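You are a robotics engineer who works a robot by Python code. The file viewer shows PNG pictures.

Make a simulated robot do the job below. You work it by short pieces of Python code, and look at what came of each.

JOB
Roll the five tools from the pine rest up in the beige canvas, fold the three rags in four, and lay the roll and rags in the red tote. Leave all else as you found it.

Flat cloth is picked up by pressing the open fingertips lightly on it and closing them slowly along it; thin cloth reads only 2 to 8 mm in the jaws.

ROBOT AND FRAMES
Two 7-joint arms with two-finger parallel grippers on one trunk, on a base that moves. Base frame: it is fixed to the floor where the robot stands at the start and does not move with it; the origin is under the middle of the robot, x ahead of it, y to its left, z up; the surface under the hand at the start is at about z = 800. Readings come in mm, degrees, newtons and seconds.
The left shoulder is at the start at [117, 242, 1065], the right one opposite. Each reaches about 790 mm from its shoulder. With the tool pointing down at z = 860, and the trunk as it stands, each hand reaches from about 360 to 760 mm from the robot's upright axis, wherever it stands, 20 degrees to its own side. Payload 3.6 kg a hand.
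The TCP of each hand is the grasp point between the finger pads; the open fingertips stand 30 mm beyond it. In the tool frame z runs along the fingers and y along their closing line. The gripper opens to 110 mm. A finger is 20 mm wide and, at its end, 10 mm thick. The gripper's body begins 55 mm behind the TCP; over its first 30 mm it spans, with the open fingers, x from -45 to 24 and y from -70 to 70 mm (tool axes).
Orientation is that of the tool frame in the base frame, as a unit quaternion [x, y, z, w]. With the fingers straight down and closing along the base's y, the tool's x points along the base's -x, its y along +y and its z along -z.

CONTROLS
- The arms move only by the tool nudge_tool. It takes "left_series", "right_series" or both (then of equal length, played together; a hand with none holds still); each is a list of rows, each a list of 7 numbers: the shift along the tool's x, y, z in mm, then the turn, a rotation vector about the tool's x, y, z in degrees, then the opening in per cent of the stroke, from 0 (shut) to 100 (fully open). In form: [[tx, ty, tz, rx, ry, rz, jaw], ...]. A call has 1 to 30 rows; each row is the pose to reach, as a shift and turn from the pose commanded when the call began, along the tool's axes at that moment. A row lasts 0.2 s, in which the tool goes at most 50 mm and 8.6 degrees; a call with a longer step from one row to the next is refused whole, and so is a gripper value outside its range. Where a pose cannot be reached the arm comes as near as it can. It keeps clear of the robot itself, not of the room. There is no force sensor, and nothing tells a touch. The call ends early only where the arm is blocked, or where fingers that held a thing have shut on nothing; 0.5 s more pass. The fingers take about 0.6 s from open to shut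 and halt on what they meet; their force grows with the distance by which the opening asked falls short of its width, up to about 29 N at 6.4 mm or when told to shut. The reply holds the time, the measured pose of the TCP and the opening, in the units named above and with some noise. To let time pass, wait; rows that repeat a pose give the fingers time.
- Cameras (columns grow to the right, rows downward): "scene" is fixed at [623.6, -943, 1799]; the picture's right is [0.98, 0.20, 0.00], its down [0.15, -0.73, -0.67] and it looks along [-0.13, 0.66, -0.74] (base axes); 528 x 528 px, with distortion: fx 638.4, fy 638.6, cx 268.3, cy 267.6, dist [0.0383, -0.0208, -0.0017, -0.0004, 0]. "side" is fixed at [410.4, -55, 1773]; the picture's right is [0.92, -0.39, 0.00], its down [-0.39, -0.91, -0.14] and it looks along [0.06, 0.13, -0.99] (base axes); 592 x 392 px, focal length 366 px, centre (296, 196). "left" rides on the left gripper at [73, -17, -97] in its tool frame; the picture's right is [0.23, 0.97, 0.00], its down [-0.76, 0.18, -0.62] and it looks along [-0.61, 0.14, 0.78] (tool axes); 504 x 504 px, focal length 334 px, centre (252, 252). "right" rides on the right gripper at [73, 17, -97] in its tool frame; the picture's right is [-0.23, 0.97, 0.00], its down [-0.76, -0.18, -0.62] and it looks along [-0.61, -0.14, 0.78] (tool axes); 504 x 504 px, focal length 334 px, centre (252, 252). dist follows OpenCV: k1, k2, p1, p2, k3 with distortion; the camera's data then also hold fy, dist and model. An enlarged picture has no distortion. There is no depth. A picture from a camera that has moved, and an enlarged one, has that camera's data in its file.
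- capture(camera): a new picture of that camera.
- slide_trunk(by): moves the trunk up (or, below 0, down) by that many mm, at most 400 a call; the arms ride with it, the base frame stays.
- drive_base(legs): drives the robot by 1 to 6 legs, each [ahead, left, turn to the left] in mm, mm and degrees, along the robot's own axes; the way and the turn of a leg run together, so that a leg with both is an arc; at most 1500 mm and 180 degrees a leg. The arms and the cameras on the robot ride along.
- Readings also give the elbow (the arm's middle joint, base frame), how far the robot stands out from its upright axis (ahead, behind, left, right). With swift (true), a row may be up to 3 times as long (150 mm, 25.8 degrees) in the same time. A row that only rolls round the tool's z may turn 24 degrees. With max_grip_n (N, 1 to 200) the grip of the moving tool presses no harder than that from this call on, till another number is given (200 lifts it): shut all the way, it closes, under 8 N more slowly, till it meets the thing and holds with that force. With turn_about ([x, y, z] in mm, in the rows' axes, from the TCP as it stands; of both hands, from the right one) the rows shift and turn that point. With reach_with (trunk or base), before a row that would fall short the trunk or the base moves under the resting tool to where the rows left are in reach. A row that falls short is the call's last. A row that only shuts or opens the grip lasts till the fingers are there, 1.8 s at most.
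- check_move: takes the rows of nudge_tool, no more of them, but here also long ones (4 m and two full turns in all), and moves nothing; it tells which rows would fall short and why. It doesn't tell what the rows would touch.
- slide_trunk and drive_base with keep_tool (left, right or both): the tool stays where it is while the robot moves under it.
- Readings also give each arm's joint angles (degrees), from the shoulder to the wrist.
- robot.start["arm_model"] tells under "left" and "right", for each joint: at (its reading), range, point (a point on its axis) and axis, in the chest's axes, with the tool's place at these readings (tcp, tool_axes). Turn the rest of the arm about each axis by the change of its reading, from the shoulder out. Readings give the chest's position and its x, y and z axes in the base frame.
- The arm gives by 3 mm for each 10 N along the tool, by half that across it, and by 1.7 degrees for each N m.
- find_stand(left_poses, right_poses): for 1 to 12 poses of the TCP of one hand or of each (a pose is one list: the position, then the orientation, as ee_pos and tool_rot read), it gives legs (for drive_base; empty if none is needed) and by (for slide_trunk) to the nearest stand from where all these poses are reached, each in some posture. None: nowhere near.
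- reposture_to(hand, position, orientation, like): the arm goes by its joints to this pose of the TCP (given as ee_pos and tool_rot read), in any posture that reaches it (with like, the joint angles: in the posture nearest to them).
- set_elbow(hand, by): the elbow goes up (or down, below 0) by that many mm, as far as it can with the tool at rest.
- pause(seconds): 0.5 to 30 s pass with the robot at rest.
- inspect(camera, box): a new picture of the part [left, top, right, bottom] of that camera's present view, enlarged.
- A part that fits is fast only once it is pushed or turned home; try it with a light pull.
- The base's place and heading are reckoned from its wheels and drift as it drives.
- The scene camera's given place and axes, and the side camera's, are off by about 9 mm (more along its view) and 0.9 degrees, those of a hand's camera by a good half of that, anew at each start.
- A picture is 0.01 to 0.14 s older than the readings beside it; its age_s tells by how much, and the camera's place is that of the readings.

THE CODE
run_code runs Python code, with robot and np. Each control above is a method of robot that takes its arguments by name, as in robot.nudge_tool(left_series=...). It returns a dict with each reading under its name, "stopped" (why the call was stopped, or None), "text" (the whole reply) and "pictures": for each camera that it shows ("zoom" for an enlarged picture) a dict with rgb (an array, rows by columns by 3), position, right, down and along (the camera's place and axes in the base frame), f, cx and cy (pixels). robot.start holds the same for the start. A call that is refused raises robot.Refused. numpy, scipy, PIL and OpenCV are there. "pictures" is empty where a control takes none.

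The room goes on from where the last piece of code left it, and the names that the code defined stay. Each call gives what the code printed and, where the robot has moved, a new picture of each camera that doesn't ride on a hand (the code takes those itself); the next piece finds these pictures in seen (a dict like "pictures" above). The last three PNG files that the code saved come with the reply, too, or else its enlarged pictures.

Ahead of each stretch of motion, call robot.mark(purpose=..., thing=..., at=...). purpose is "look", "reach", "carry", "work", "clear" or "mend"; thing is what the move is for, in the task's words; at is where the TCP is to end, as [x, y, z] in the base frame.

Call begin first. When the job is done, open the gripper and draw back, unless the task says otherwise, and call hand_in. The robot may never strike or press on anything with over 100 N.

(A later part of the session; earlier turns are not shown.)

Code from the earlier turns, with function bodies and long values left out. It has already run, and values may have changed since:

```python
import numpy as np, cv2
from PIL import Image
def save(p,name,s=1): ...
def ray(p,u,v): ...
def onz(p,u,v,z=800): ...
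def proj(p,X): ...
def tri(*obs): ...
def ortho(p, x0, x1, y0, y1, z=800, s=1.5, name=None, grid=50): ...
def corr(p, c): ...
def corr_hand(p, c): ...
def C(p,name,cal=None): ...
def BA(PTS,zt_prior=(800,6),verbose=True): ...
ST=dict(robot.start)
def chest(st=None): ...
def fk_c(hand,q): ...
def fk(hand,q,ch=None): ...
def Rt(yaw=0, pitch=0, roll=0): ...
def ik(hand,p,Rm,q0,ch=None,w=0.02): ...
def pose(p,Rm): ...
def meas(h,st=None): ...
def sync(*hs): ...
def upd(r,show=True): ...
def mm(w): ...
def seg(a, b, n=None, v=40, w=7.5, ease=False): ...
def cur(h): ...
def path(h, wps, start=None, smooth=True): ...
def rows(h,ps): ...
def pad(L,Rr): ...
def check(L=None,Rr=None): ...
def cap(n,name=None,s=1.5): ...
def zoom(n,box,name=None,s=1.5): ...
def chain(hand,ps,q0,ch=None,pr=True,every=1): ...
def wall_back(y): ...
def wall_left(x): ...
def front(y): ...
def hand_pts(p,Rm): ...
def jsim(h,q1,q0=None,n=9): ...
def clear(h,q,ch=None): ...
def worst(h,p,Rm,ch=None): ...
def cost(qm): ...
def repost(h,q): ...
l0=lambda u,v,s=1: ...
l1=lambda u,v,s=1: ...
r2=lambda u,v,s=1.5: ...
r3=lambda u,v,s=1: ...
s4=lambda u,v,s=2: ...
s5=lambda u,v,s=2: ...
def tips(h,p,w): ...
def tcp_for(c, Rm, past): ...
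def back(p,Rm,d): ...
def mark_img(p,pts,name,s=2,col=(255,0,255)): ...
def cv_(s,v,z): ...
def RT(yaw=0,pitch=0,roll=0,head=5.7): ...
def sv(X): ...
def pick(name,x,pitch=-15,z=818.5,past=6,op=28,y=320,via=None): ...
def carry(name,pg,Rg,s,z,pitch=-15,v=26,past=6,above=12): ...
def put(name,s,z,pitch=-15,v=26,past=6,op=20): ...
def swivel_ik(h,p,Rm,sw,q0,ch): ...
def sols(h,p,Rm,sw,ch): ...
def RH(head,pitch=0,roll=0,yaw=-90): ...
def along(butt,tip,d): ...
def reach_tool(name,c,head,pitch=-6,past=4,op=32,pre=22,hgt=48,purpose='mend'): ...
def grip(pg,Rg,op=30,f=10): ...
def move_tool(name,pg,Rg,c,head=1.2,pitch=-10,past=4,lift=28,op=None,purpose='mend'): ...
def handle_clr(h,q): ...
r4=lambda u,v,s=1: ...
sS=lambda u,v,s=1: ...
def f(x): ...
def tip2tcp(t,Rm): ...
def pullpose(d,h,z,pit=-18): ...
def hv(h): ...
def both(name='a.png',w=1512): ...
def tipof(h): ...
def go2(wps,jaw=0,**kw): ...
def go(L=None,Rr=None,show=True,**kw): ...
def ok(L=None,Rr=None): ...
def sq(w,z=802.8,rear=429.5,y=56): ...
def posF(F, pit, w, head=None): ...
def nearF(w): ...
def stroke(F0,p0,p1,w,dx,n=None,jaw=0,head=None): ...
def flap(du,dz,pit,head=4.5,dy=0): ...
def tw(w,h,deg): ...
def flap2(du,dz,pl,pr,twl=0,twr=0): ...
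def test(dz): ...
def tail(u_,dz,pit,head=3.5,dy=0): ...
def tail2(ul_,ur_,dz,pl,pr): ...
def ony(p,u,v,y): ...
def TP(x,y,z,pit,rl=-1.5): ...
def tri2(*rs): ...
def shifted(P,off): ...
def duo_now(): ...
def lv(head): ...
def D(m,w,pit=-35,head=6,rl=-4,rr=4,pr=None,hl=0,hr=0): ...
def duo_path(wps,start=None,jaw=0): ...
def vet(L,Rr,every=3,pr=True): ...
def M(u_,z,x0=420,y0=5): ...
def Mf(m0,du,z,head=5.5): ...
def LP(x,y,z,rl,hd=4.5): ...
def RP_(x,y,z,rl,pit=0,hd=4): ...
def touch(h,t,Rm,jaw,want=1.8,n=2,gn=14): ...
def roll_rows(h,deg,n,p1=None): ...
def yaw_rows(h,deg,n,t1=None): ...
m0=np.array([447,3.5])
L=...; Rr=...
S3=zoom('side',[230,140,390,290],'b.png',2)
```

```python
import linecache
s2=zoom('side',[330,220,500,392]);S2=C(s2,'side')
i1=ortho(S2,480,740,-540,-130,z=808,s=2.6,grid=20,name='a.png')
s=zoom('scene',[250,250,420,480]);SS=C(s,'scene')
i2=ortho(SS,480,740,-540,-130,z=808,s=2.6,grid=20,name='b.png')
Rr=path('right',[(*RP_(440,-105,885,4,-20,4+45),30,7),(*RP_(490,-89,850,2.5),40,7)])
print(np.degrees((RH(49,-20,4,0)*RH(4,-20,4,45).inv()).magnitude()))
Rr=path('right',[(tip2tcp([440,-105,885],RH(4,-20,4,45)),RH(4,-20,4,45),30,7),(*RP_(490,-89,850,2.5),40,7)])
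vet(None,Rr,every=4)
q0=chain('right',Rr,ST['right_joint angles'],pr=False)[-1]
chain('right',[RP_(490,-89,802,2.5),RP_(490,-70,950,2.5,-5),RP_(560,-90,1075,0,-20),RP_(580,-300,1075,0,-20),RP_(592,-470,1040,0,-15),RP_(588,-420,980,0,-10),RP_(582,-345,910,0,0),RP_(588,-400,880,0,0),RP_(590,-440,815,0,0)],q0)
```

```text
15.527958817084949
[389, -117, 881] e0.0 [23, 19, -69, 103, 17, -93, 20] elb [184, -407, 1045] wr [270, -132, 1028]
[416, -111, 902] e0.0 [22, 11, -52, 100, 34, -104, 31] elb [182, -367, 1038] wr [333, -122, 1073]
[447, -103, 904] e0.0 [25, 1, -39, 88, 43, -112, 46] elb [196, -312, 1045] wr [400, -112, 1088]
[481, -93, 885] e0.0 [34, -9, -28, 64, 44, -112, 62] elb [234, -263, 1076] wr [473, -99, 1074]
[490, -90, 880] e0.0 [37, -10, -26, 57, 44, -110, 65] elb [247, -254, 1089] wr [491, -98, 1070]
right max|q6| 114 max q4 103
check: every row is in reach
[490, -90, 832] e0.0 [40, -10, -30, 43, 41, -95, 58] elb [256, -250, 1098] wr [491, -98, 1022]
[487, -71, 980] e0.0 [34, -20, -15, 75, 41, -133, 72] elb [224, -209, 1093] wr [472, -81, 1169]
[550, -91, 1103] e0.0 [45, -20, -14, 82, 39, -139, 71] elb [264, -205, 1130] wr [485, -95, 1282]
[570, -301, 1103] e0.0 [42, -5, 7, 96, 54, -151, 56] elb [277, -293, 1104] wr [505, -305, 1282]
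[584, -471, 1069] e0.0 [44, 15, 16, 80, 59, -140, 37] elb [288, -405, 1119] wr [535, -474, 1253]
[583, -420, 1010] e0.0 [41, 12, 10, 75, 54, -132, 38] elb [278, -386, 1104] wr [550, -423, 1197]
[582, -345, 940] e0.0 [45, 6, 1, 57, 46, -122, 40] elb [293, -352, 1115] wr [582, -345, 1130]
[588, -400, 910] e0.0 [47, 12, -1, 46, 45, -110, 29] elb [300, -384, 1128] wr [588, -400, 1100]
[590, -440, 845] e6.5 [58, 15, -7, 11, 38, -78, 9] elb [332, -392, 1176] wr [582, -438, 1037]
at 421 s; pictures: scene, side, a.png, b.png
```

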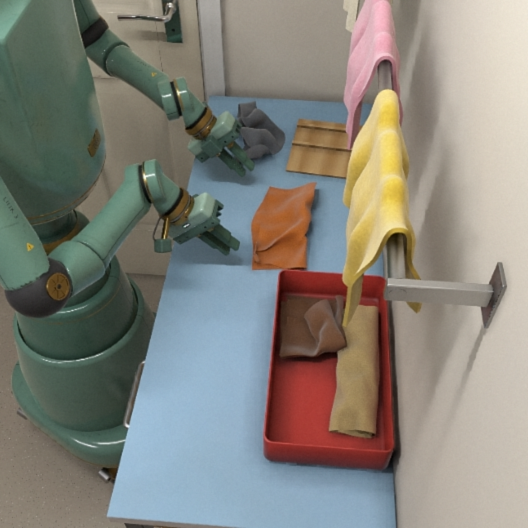

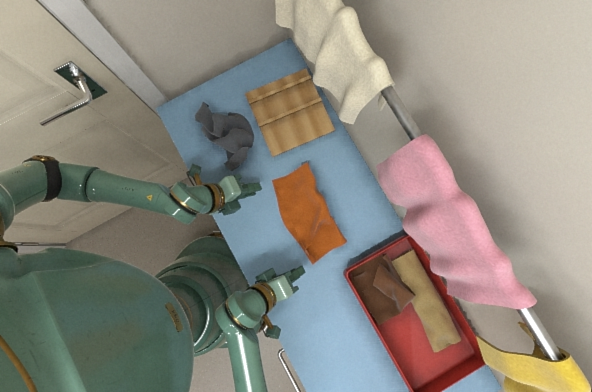

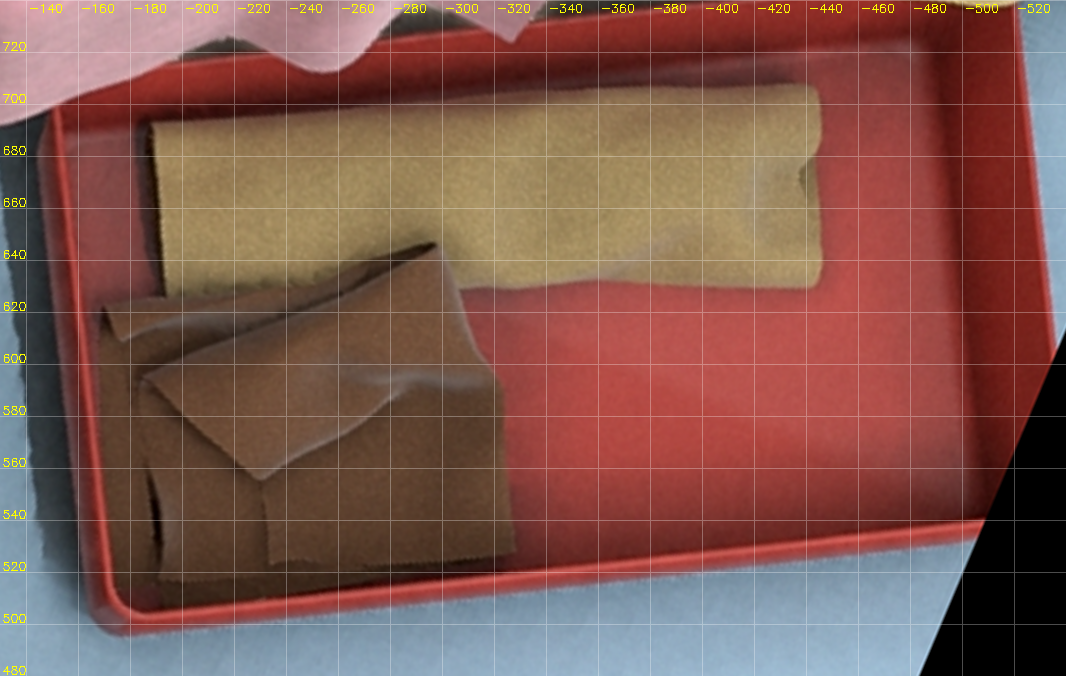

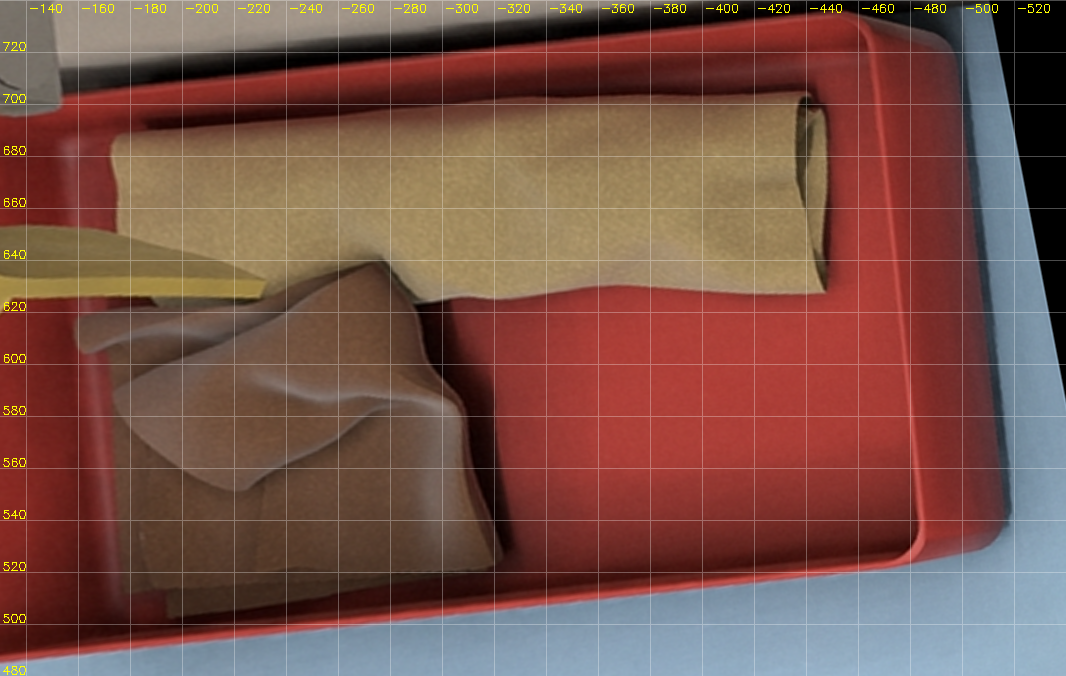

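```python
robot.mark(purpose='reach',thing='orange rag',at=[490,-90,832])
go(None,Rr,max_grip_n=16)
b=cap('right','a.png');B=C(b,'right')
_=ortho(B,410,570,-150,-30,z=807,s=5,grid=10,name='b.png')
s=zoom('scene',[235,200,335,300],'c.png',1.5)
```

```text
t 424.0 stopped None
  left [356.4 116.3 873.3] err [-0.4 -0.2  1.1] ang 0.6 w 16.0 q [-4, 29, -34, 113, 10, -65, -25] elb [-14, 273, 1045]
  right [489.8 -90.4 880.6] err [-0.3 -0.1  0.6] ang 0.3 w 38.7 q [37, -11, -24, 57, 43, -111, 64] elb [245, -249, 1089]
at 424 s; pictures: scene, side, a.png, b.png, c.png
```

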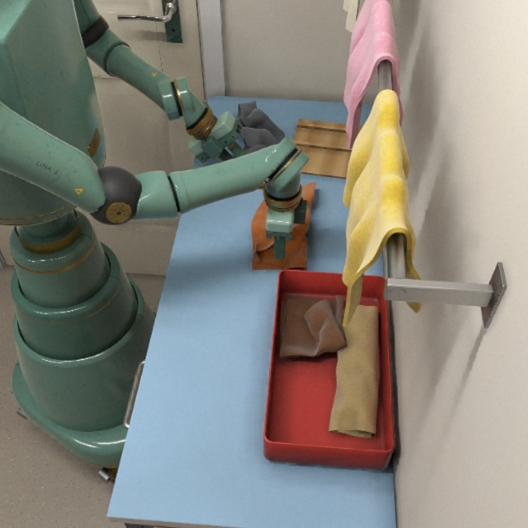

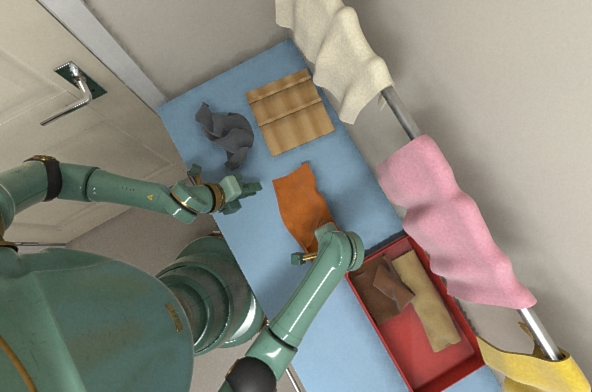

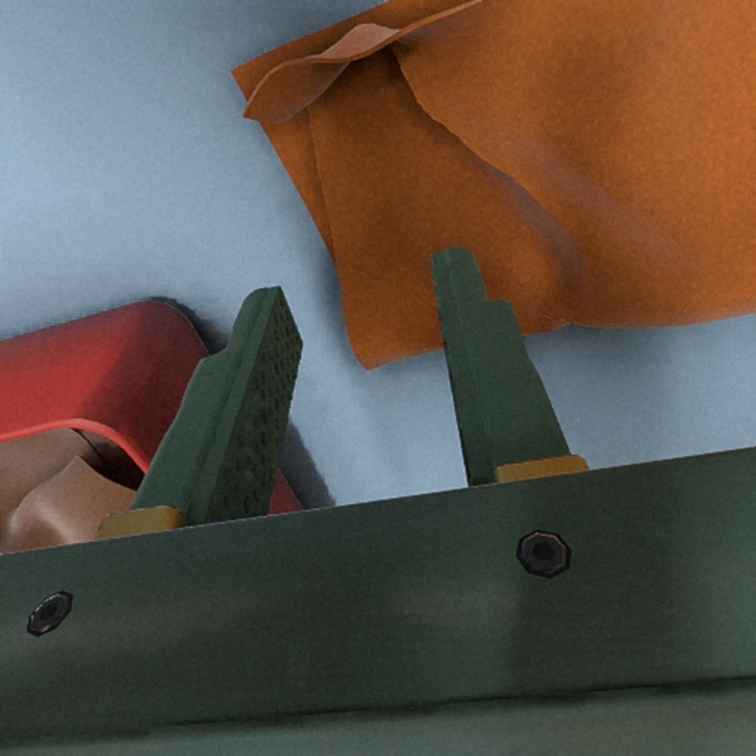

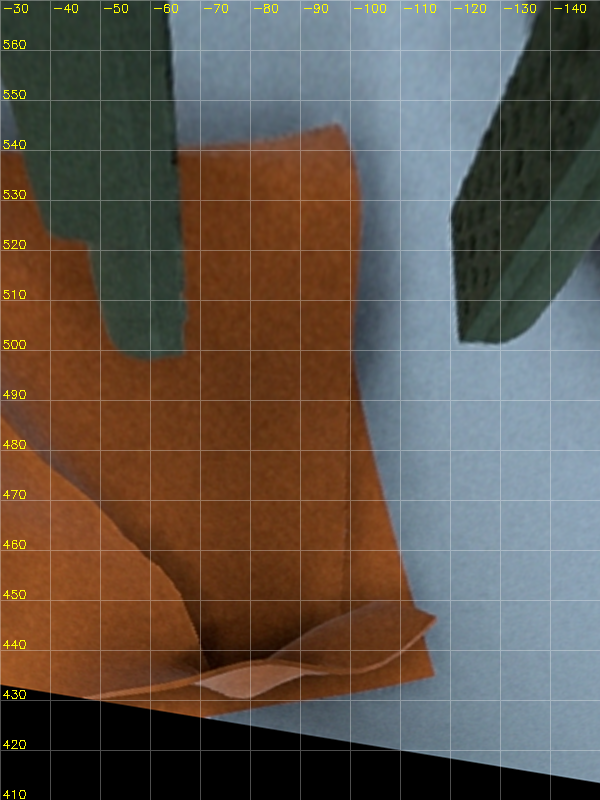

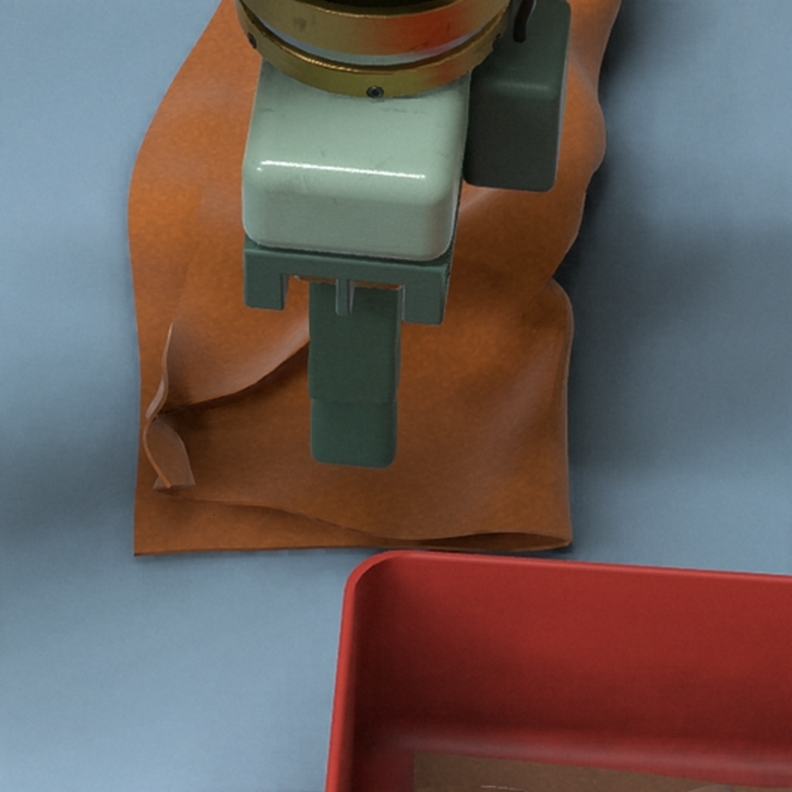

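```python
RF=RH(4,0,3,0)
tF=np.array([487,-89,802.5])
ez=touch('right',tF,RF,40,n=3,gn=16)
dz_=min(0,max(-2.5,ez-2.0)); print(dz_)
tF[2]+=dz_
Rr=path('right',[(tip2tcp(tF+11*lv(4),RF),RF,17,6)],smooth=False)
robot.mark(purpose='work',thing='orange rag',at=[486,-71,832])
go(None,Rr,max_grip_n=16)
b=cap('right','a.png'); s=zoom('scene',[245,225,315,285],'b.png',1.5)
```

```text
ez 0.34
-1.6588860426372776
t 426.8 stopped None
  left [356.2 116.1 873.4] err [-0.6 -0.4  1.2] ang 0.6 w 16.0 q [-4, 29, -34, 113, 10, -65, -25] elb [-14, 273, 1045]
  right [485.4 -80.4 832.6] err [-0.9 -0.8  1.8] ang 0.5 w 16.0 q [39, -12, -28, 43, 38, -95, 58] elb [253, -242, 1099]
at 427 s; pictures: scene, side, a.png, b.png
```

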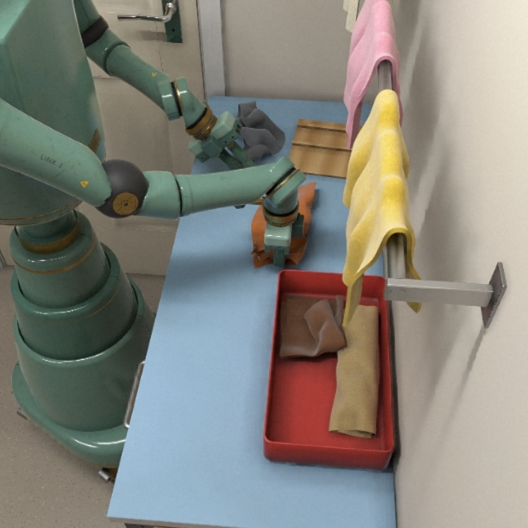

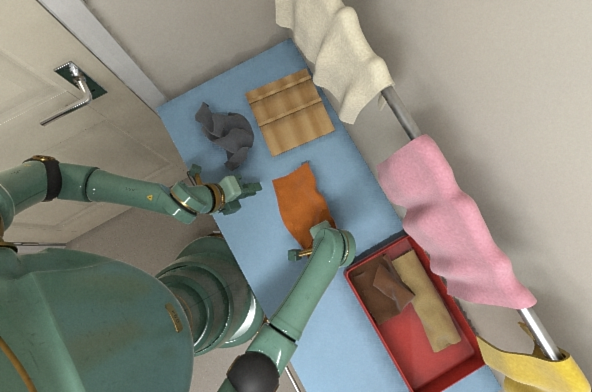

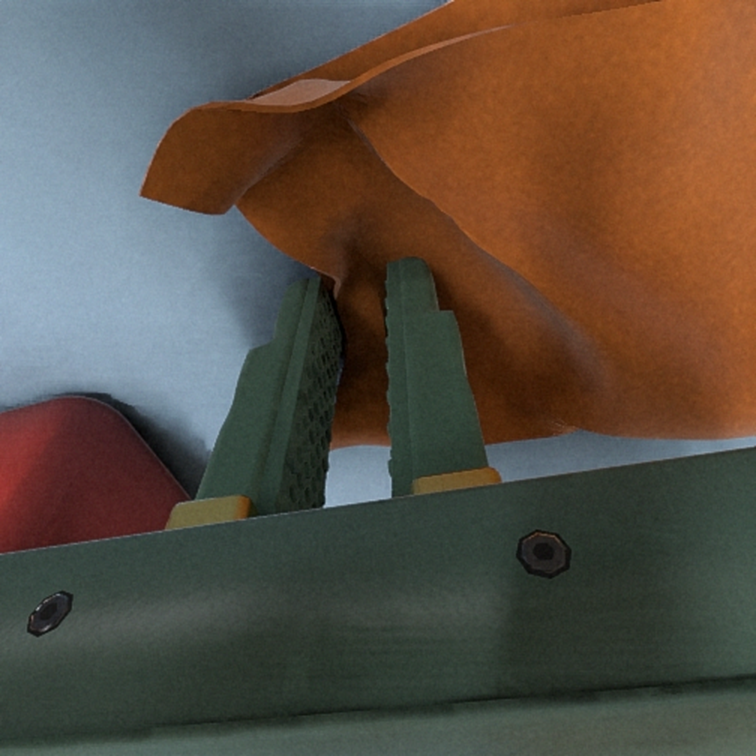

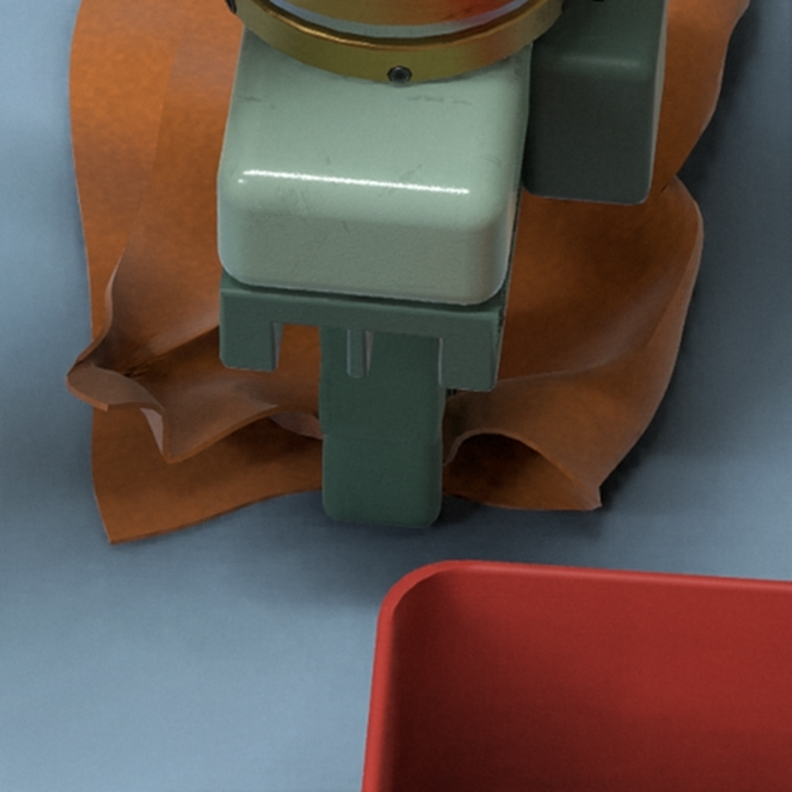

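```python
Rr=path('right',[(tip2tcp(tF+18.5*lv(4)+[0,0,.5],RF),RF,0,5),(None,None,0,2)],smooth=False)
go(None,Rr,max_grip_n=16)
b0=cap('right')
Rr=path('right',[(tip2tcp(tF+20*lv(4)+[0,0,32],RF),RF,0,3)],smooth=False)
robot.mark(purpose='carry',thing='orange rag',at=[486,-69,863])
go(None,Rr,max_grip_n=14)
b=cap('right')
Image.fromarray(np.hstack([b0['rgb'],b['rgb']]).astype(np.uint8)).resize((1512,756),Image.LANCZOS).save('a.png')
s=zoom('scene',[240,210,320,285],'b.png',1.5); a=cap('left','c.png')
```

```text
t 428.3 stopped None
  left [356.3 116.3 873.4] err [-0.5 -0.2  1.2] ang 0.6 w 16.0 q [-4, 29, -34, 113, 10, -65, -25] elb [-14, 273, 1045]
  right [485.4 -72.4 832.8] err [-0.4 -0.3  1.5] ang 0.3 w 2.6 q [40, -13, -28, 41, 38, -94, 58] elb [255, -237, 1103]
t 429.3 stopped None
  left [356.4 116.4 873.3] err [-0.4 -0.1  1.1] ang 0.6 w 16.0 q [-4, 29, -34, 113, 10, -65, -25] elb [-14, 273, 1045]
  right [484.8 -71.2 863.3] err [-0.9 -0.6  0.5] ang 0.3 w 2.6 q [38, -12, -28, 51, 42, -104, 63] elb [249, -243, 1096]
at 429 s; pictures: scene, side, a.png, b.png, c.png
```

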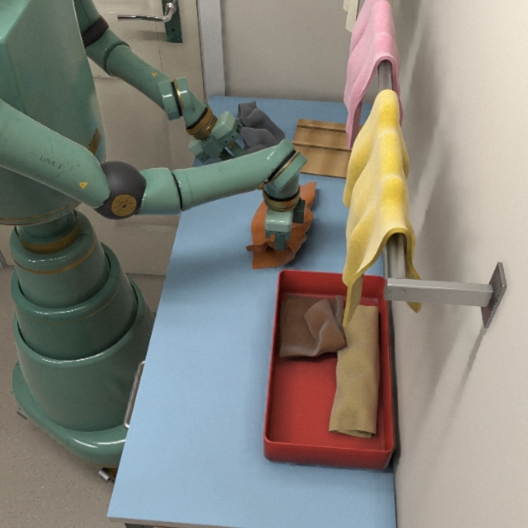

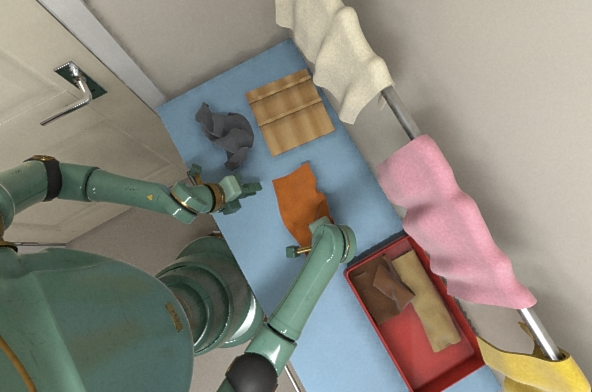

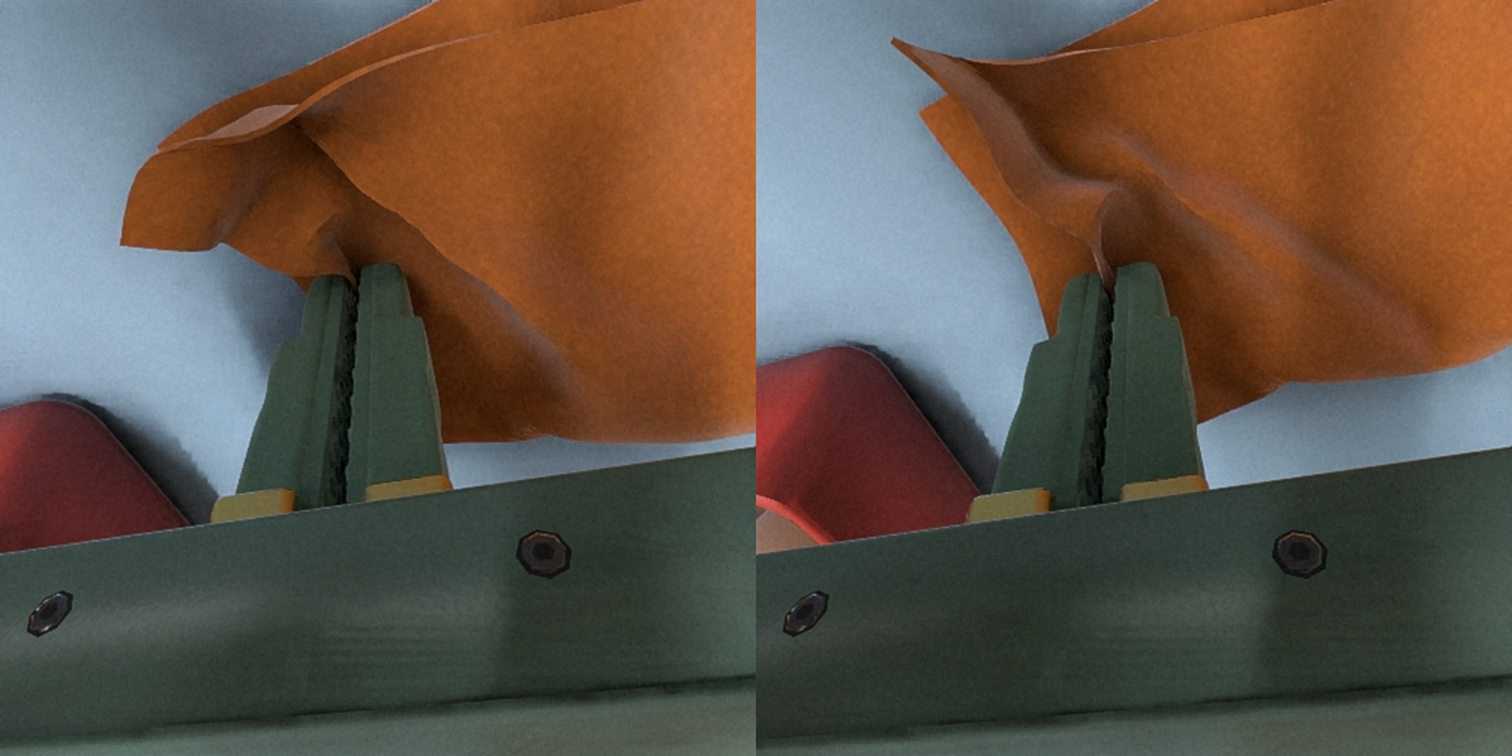

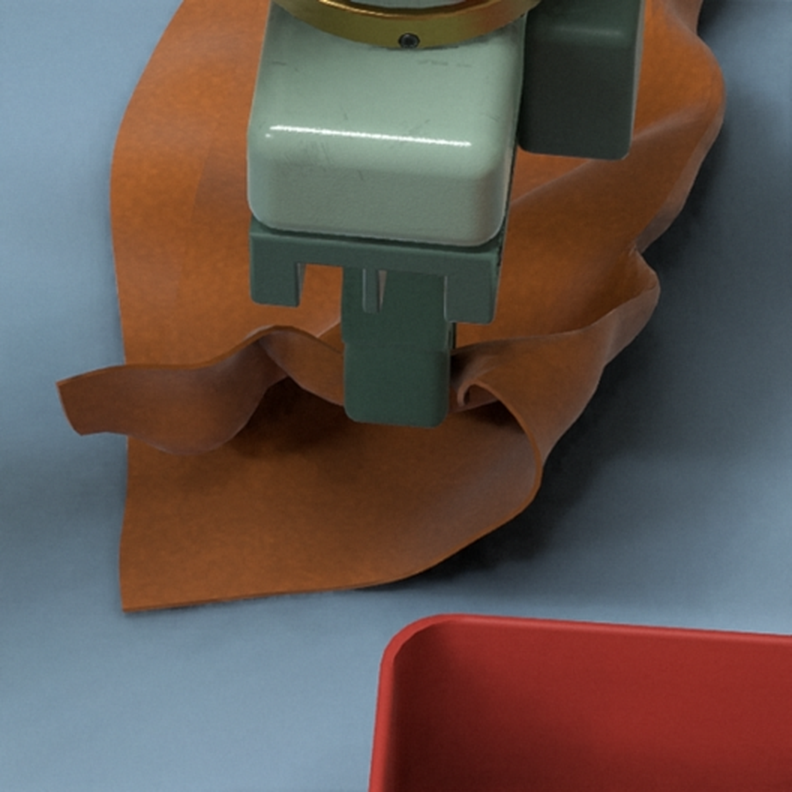

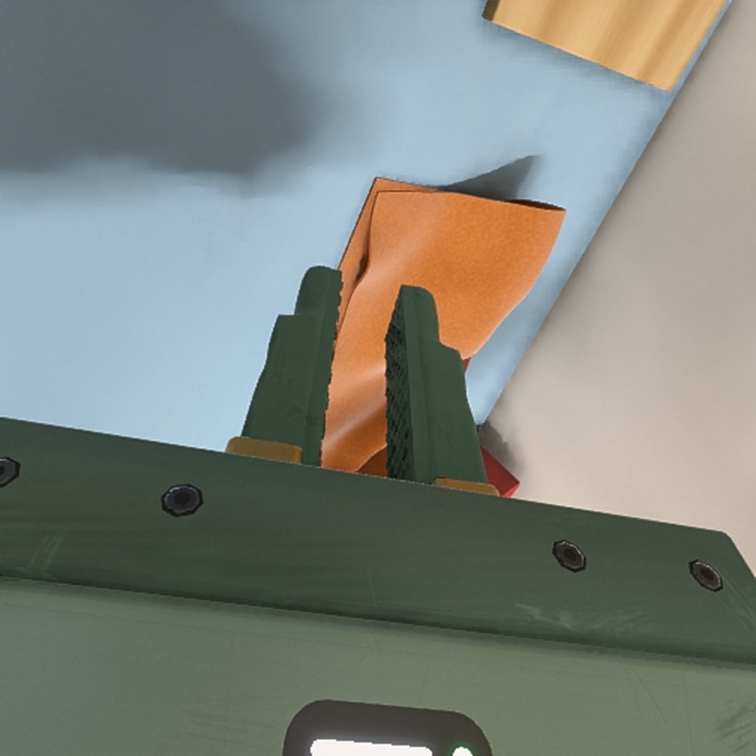

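```python
robot.mark(purpose='mend',thing='orange rag',at=[487,-84,850])
Rr=path('right',[(*RP_(487,-73,808,3),0,3),(*RP_(488,-92,808,3),40,3),(*RP_(488,-88,826,3),56,2)],smooth=False)
go(None,Rr,max_grip_n=14)
b=cap('right','a.png');B=C(b,'right')
_=ortho(B,410,570,-150,-30,z=807,s=5,grid=10,name='c.png')
s=zoom('scene',[240,210,320,285],'b.png',1.5)
```

```text
t 431.4 stopped None
  left [356.4 116.5 873.3] err [-0.4 -0.   1.1] ang 0.6 w 16.0 q [-4, 29, -34, 113, 10, -65, -25] elb [-14, 273, 1045]
  right [487.3 -90.  856.5] err [-0.8 -0.4  0.5] ang 0.3 w 55.7 q [37, -10, -27, 52, 42, -104, 62] elb [247, -254, 1090]
at 431 s; pictures: scene, side, a.png, c.png, b.png
```

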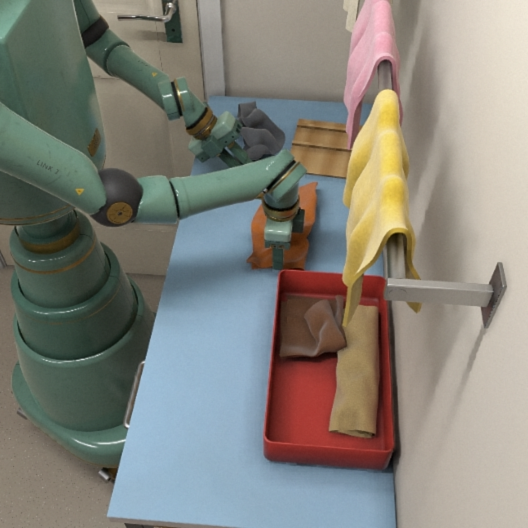

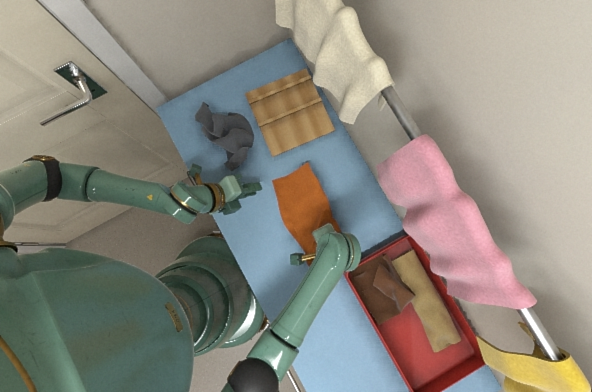

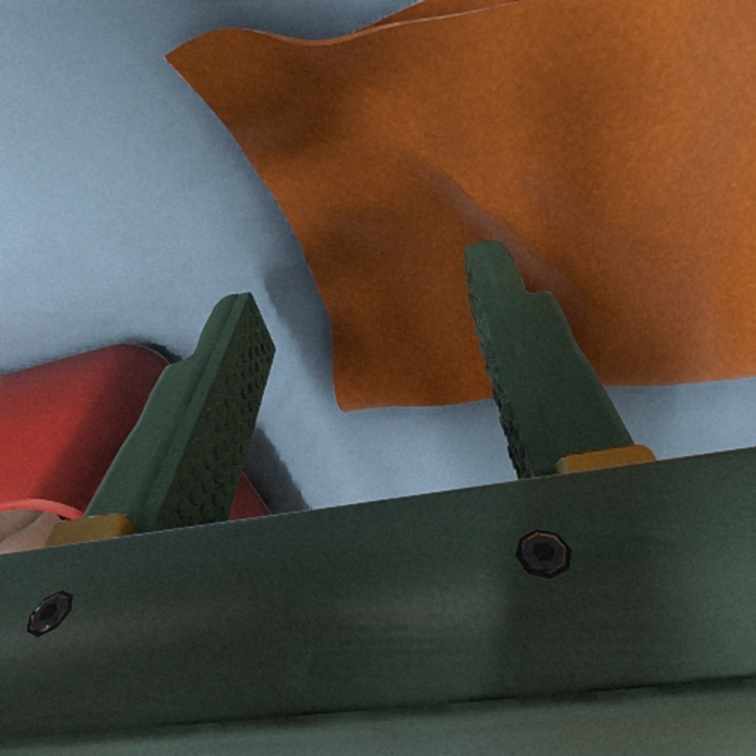

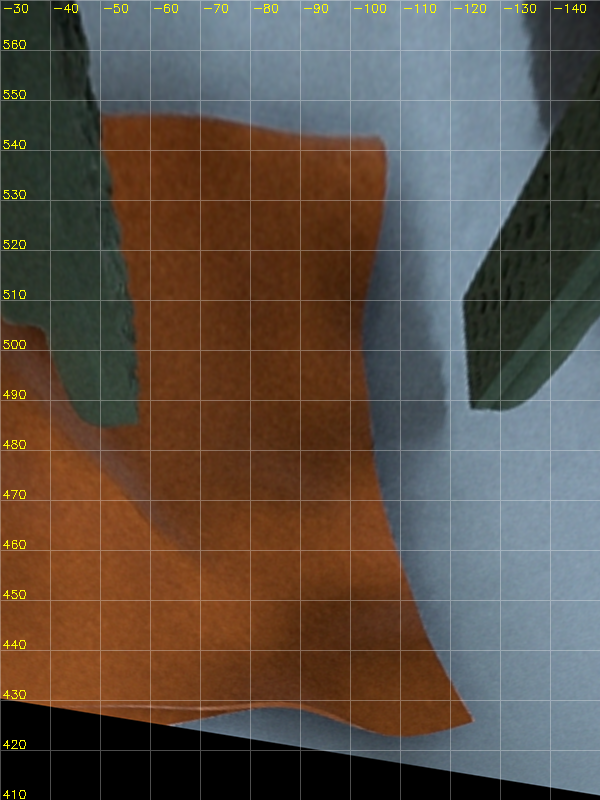

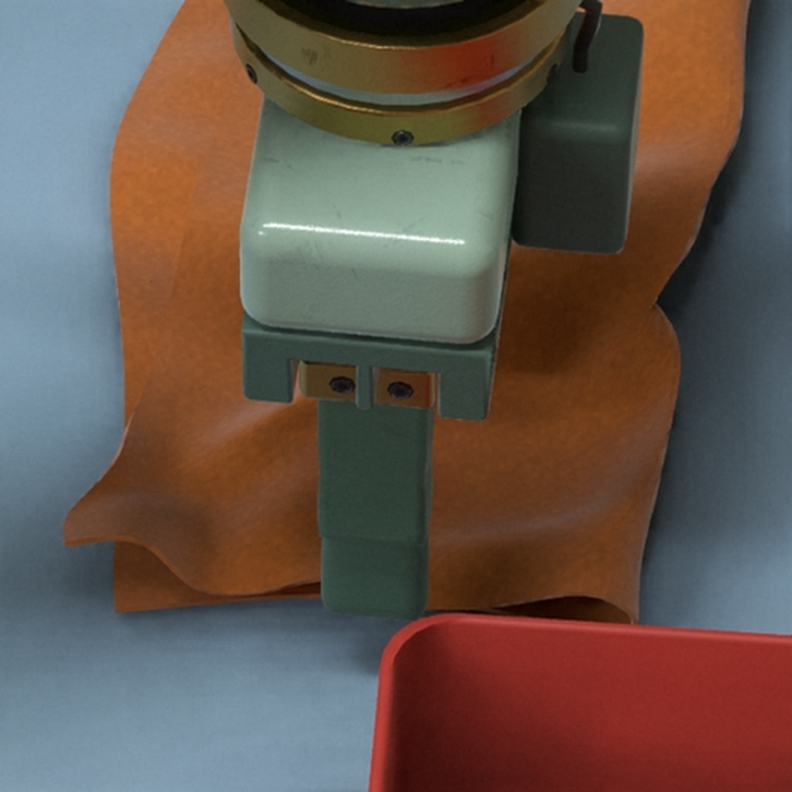

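```python
RF=RH(4,0,2.3,0); RF2=RH(4,0,4,0)
tF=np.array([487,-86,800.3])
robot.mark(purpose='mend',thing='orange rag',at=[485,-62,832])
Rr=path('right',[(tip2tcp(tF+[0,0,9],RF),RF,54,1),(tip2tcp(tF,RF),RF,54,2),(tip2tcp(tF+18*lv(4),RF2),RF2,18,8)],smooth=False)
go(None,Rr,max_grip_n=16)
b=cap('right','a.png'); s=zoom('scene',[245,220,315,285],'b.png',1.5)
```

```text
t 433.8 stopped None
  left [356.2 116.1 873.5] err [-0.6 -0.4  1.3] ang 0.6 w 16.0 q [-4, 29, -34, 113, 10, -65, -25] elb [-14, 273, 1045]
  right [485.5 -70.7 831.8] err [-0.4 -0.6  1.6] ang 0.3 w 15.7 q [41, -13, -29, 40, 40, -92, 58] elb [257, -238, 1105]
at 434 s; pictures: scene, side, a.png, b.png
```

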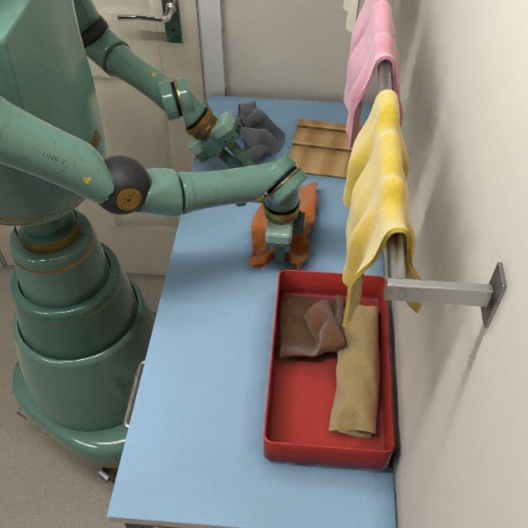

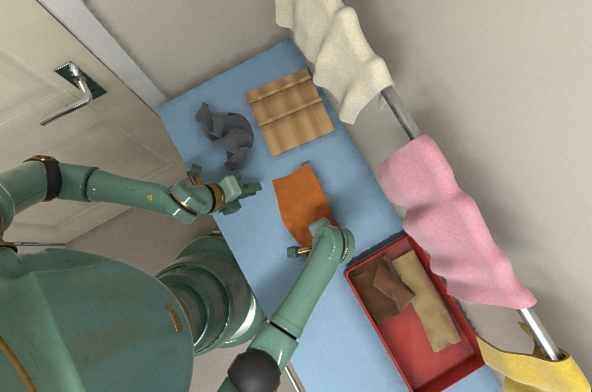

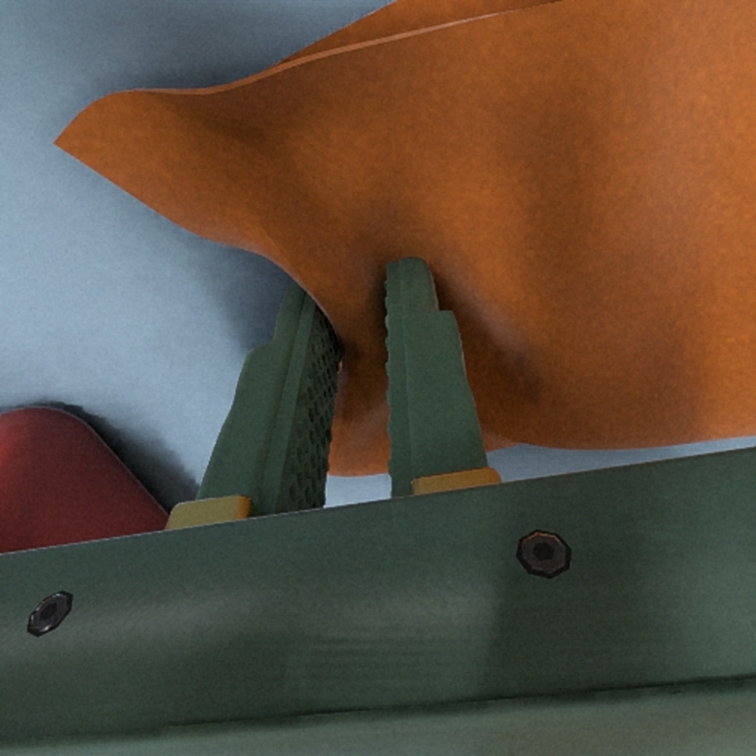

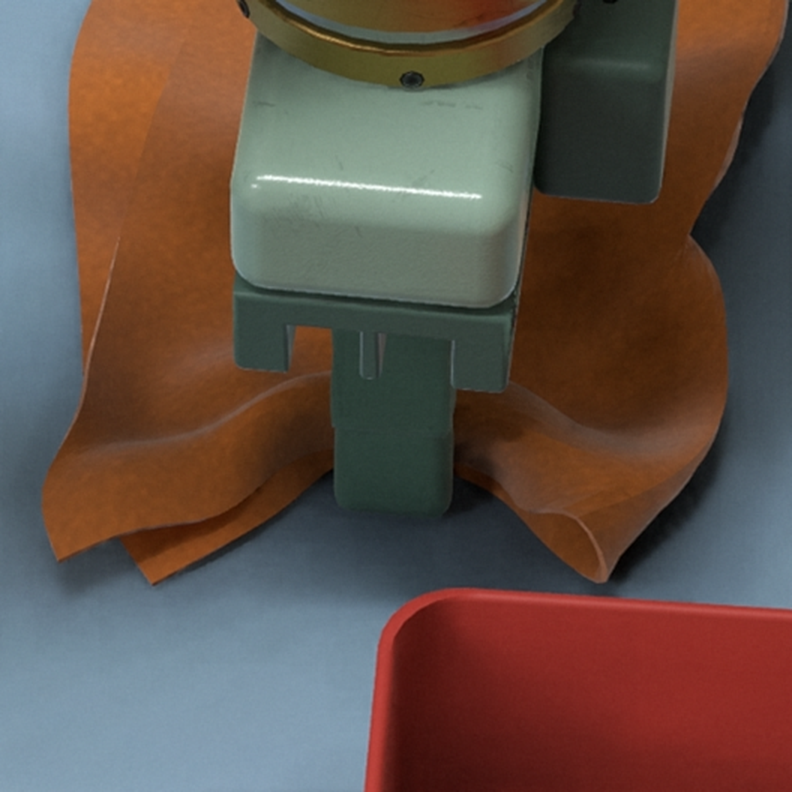

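```python
Rr=path('right',[(tip2tcp(tF+24.5*lv(4),RF2),RF2,0,5),(None,None,0,2)],smooth=False)
go(None,Rr,max_grip_n=16)
b0=cap('right')
Rr=path('right',[(tip2tcp(tF+26*lv(4)+[0,0,34],RF2),RF2,0,3)],smooth=False)
robot.mark(purpose='carry',thing='orange rag',at=[485,-62,864])
go(None,Rr,max_grip_n=16)
b=cap('right')
Image.fromarray(np.hstack([b0['rgb'],b['rgb']]).astype(np.uint8)).resize((1512,756),Image.LANCZOS).save('a.png')
s=zoom('scene',[240,205,320,280],'b.png',1.5)
```

```text
t 435.6 stopped None
  left [356.3 116.2 873.5] err [-0.5 -0.3  1.3] ang 0.6 w 16.0 q [-4, 29, -34, 113, 10, -65, -25] elb [-14, 273, 1045]
  right [484.6 -63.3 832.4] err [-0.8  0.3  2.2] ang 0.5 w 3.8 q [41, -14, -30, 38, 39, -91, 58] elb [258, -233, 1108]
t 436.6 stopped None
  left [356.3 116.4 873.4] err [-0.5 -0.1  1.2] ang 0.6 w 16.0 q [-4, 29, -34, 113, 10, -65, -25] elb [-14, 273, 1045]
  right [484.2 -62.1 865. ] err [-1.1  0.1  0.8] ang 0.4 w 3.8 q [39, -13, -27, 49, 41, -103, 63] elb [249, -236, 1099]
at 437 s; pictures: scene, side, a.png, b.png
```

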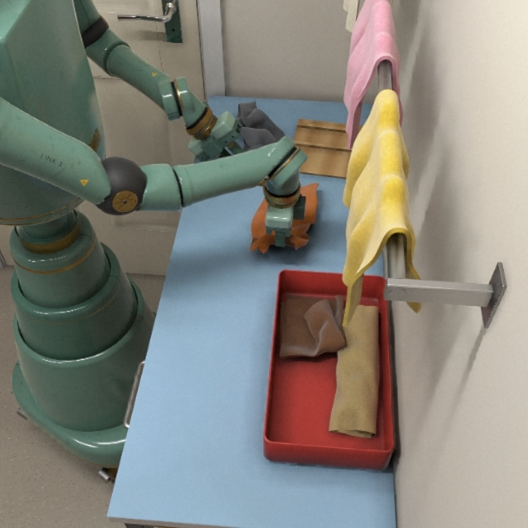

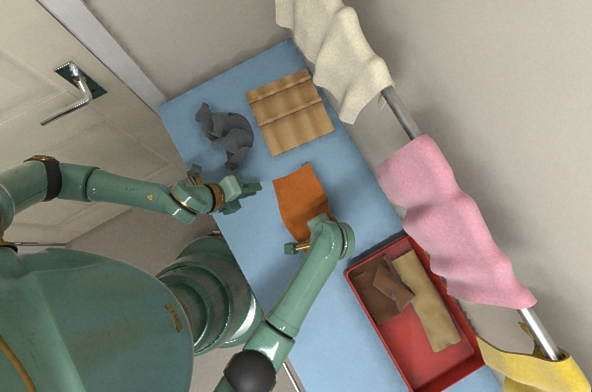

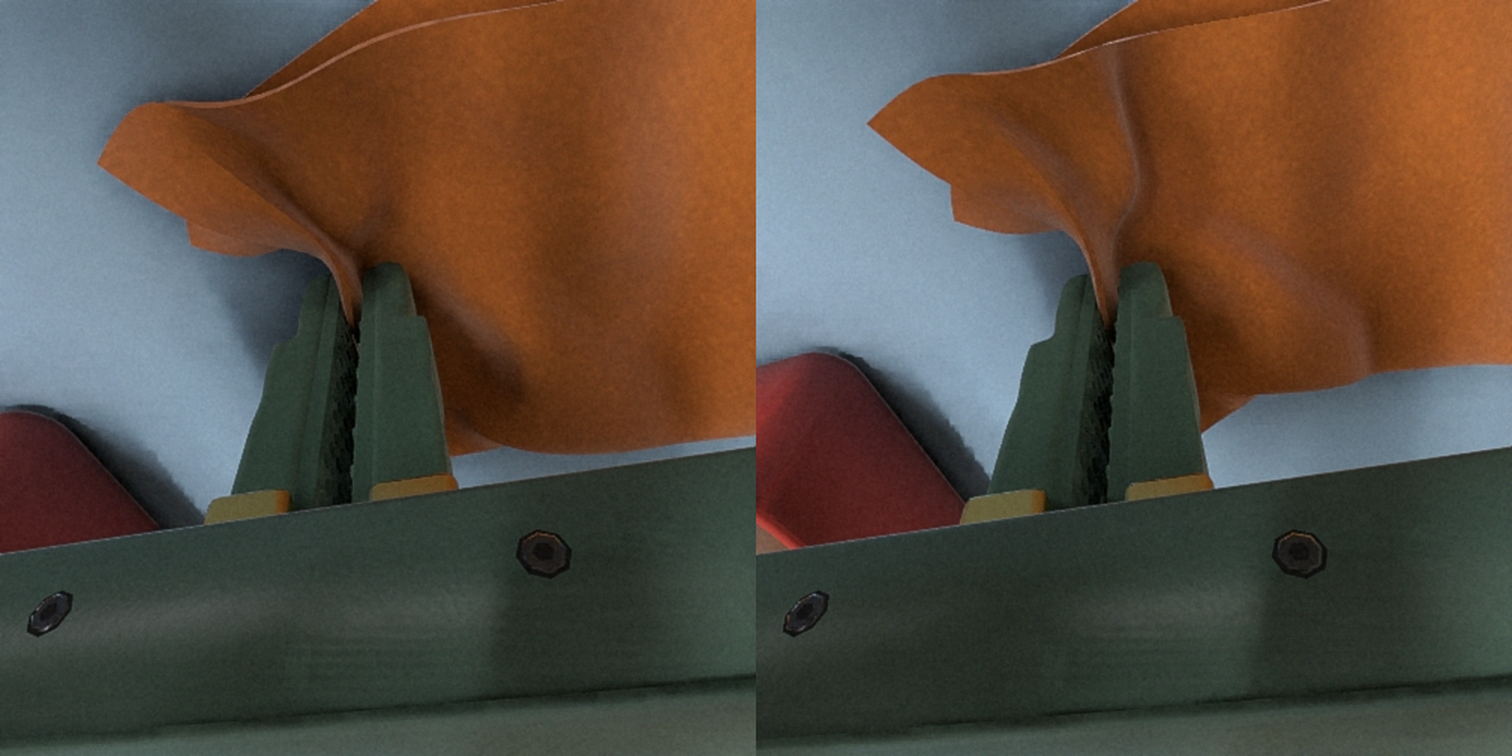

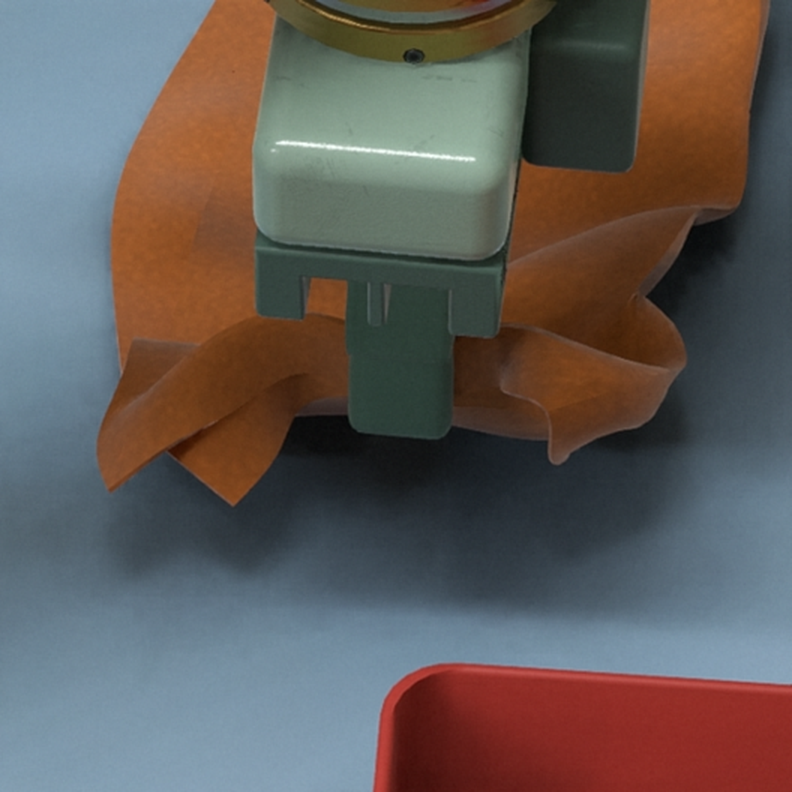

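```python
s=zoom('scene',[320,60,460,340],'a.png',1.8); s2=zoom('side',[440,270,592,392],'b.png',1.8); print(s['rgb'].shape,s2['rgb'].shape)
```

```text
(528, 528, 3) (392, 592, 3)
at 437 s; pictures: a.png, b.png
```

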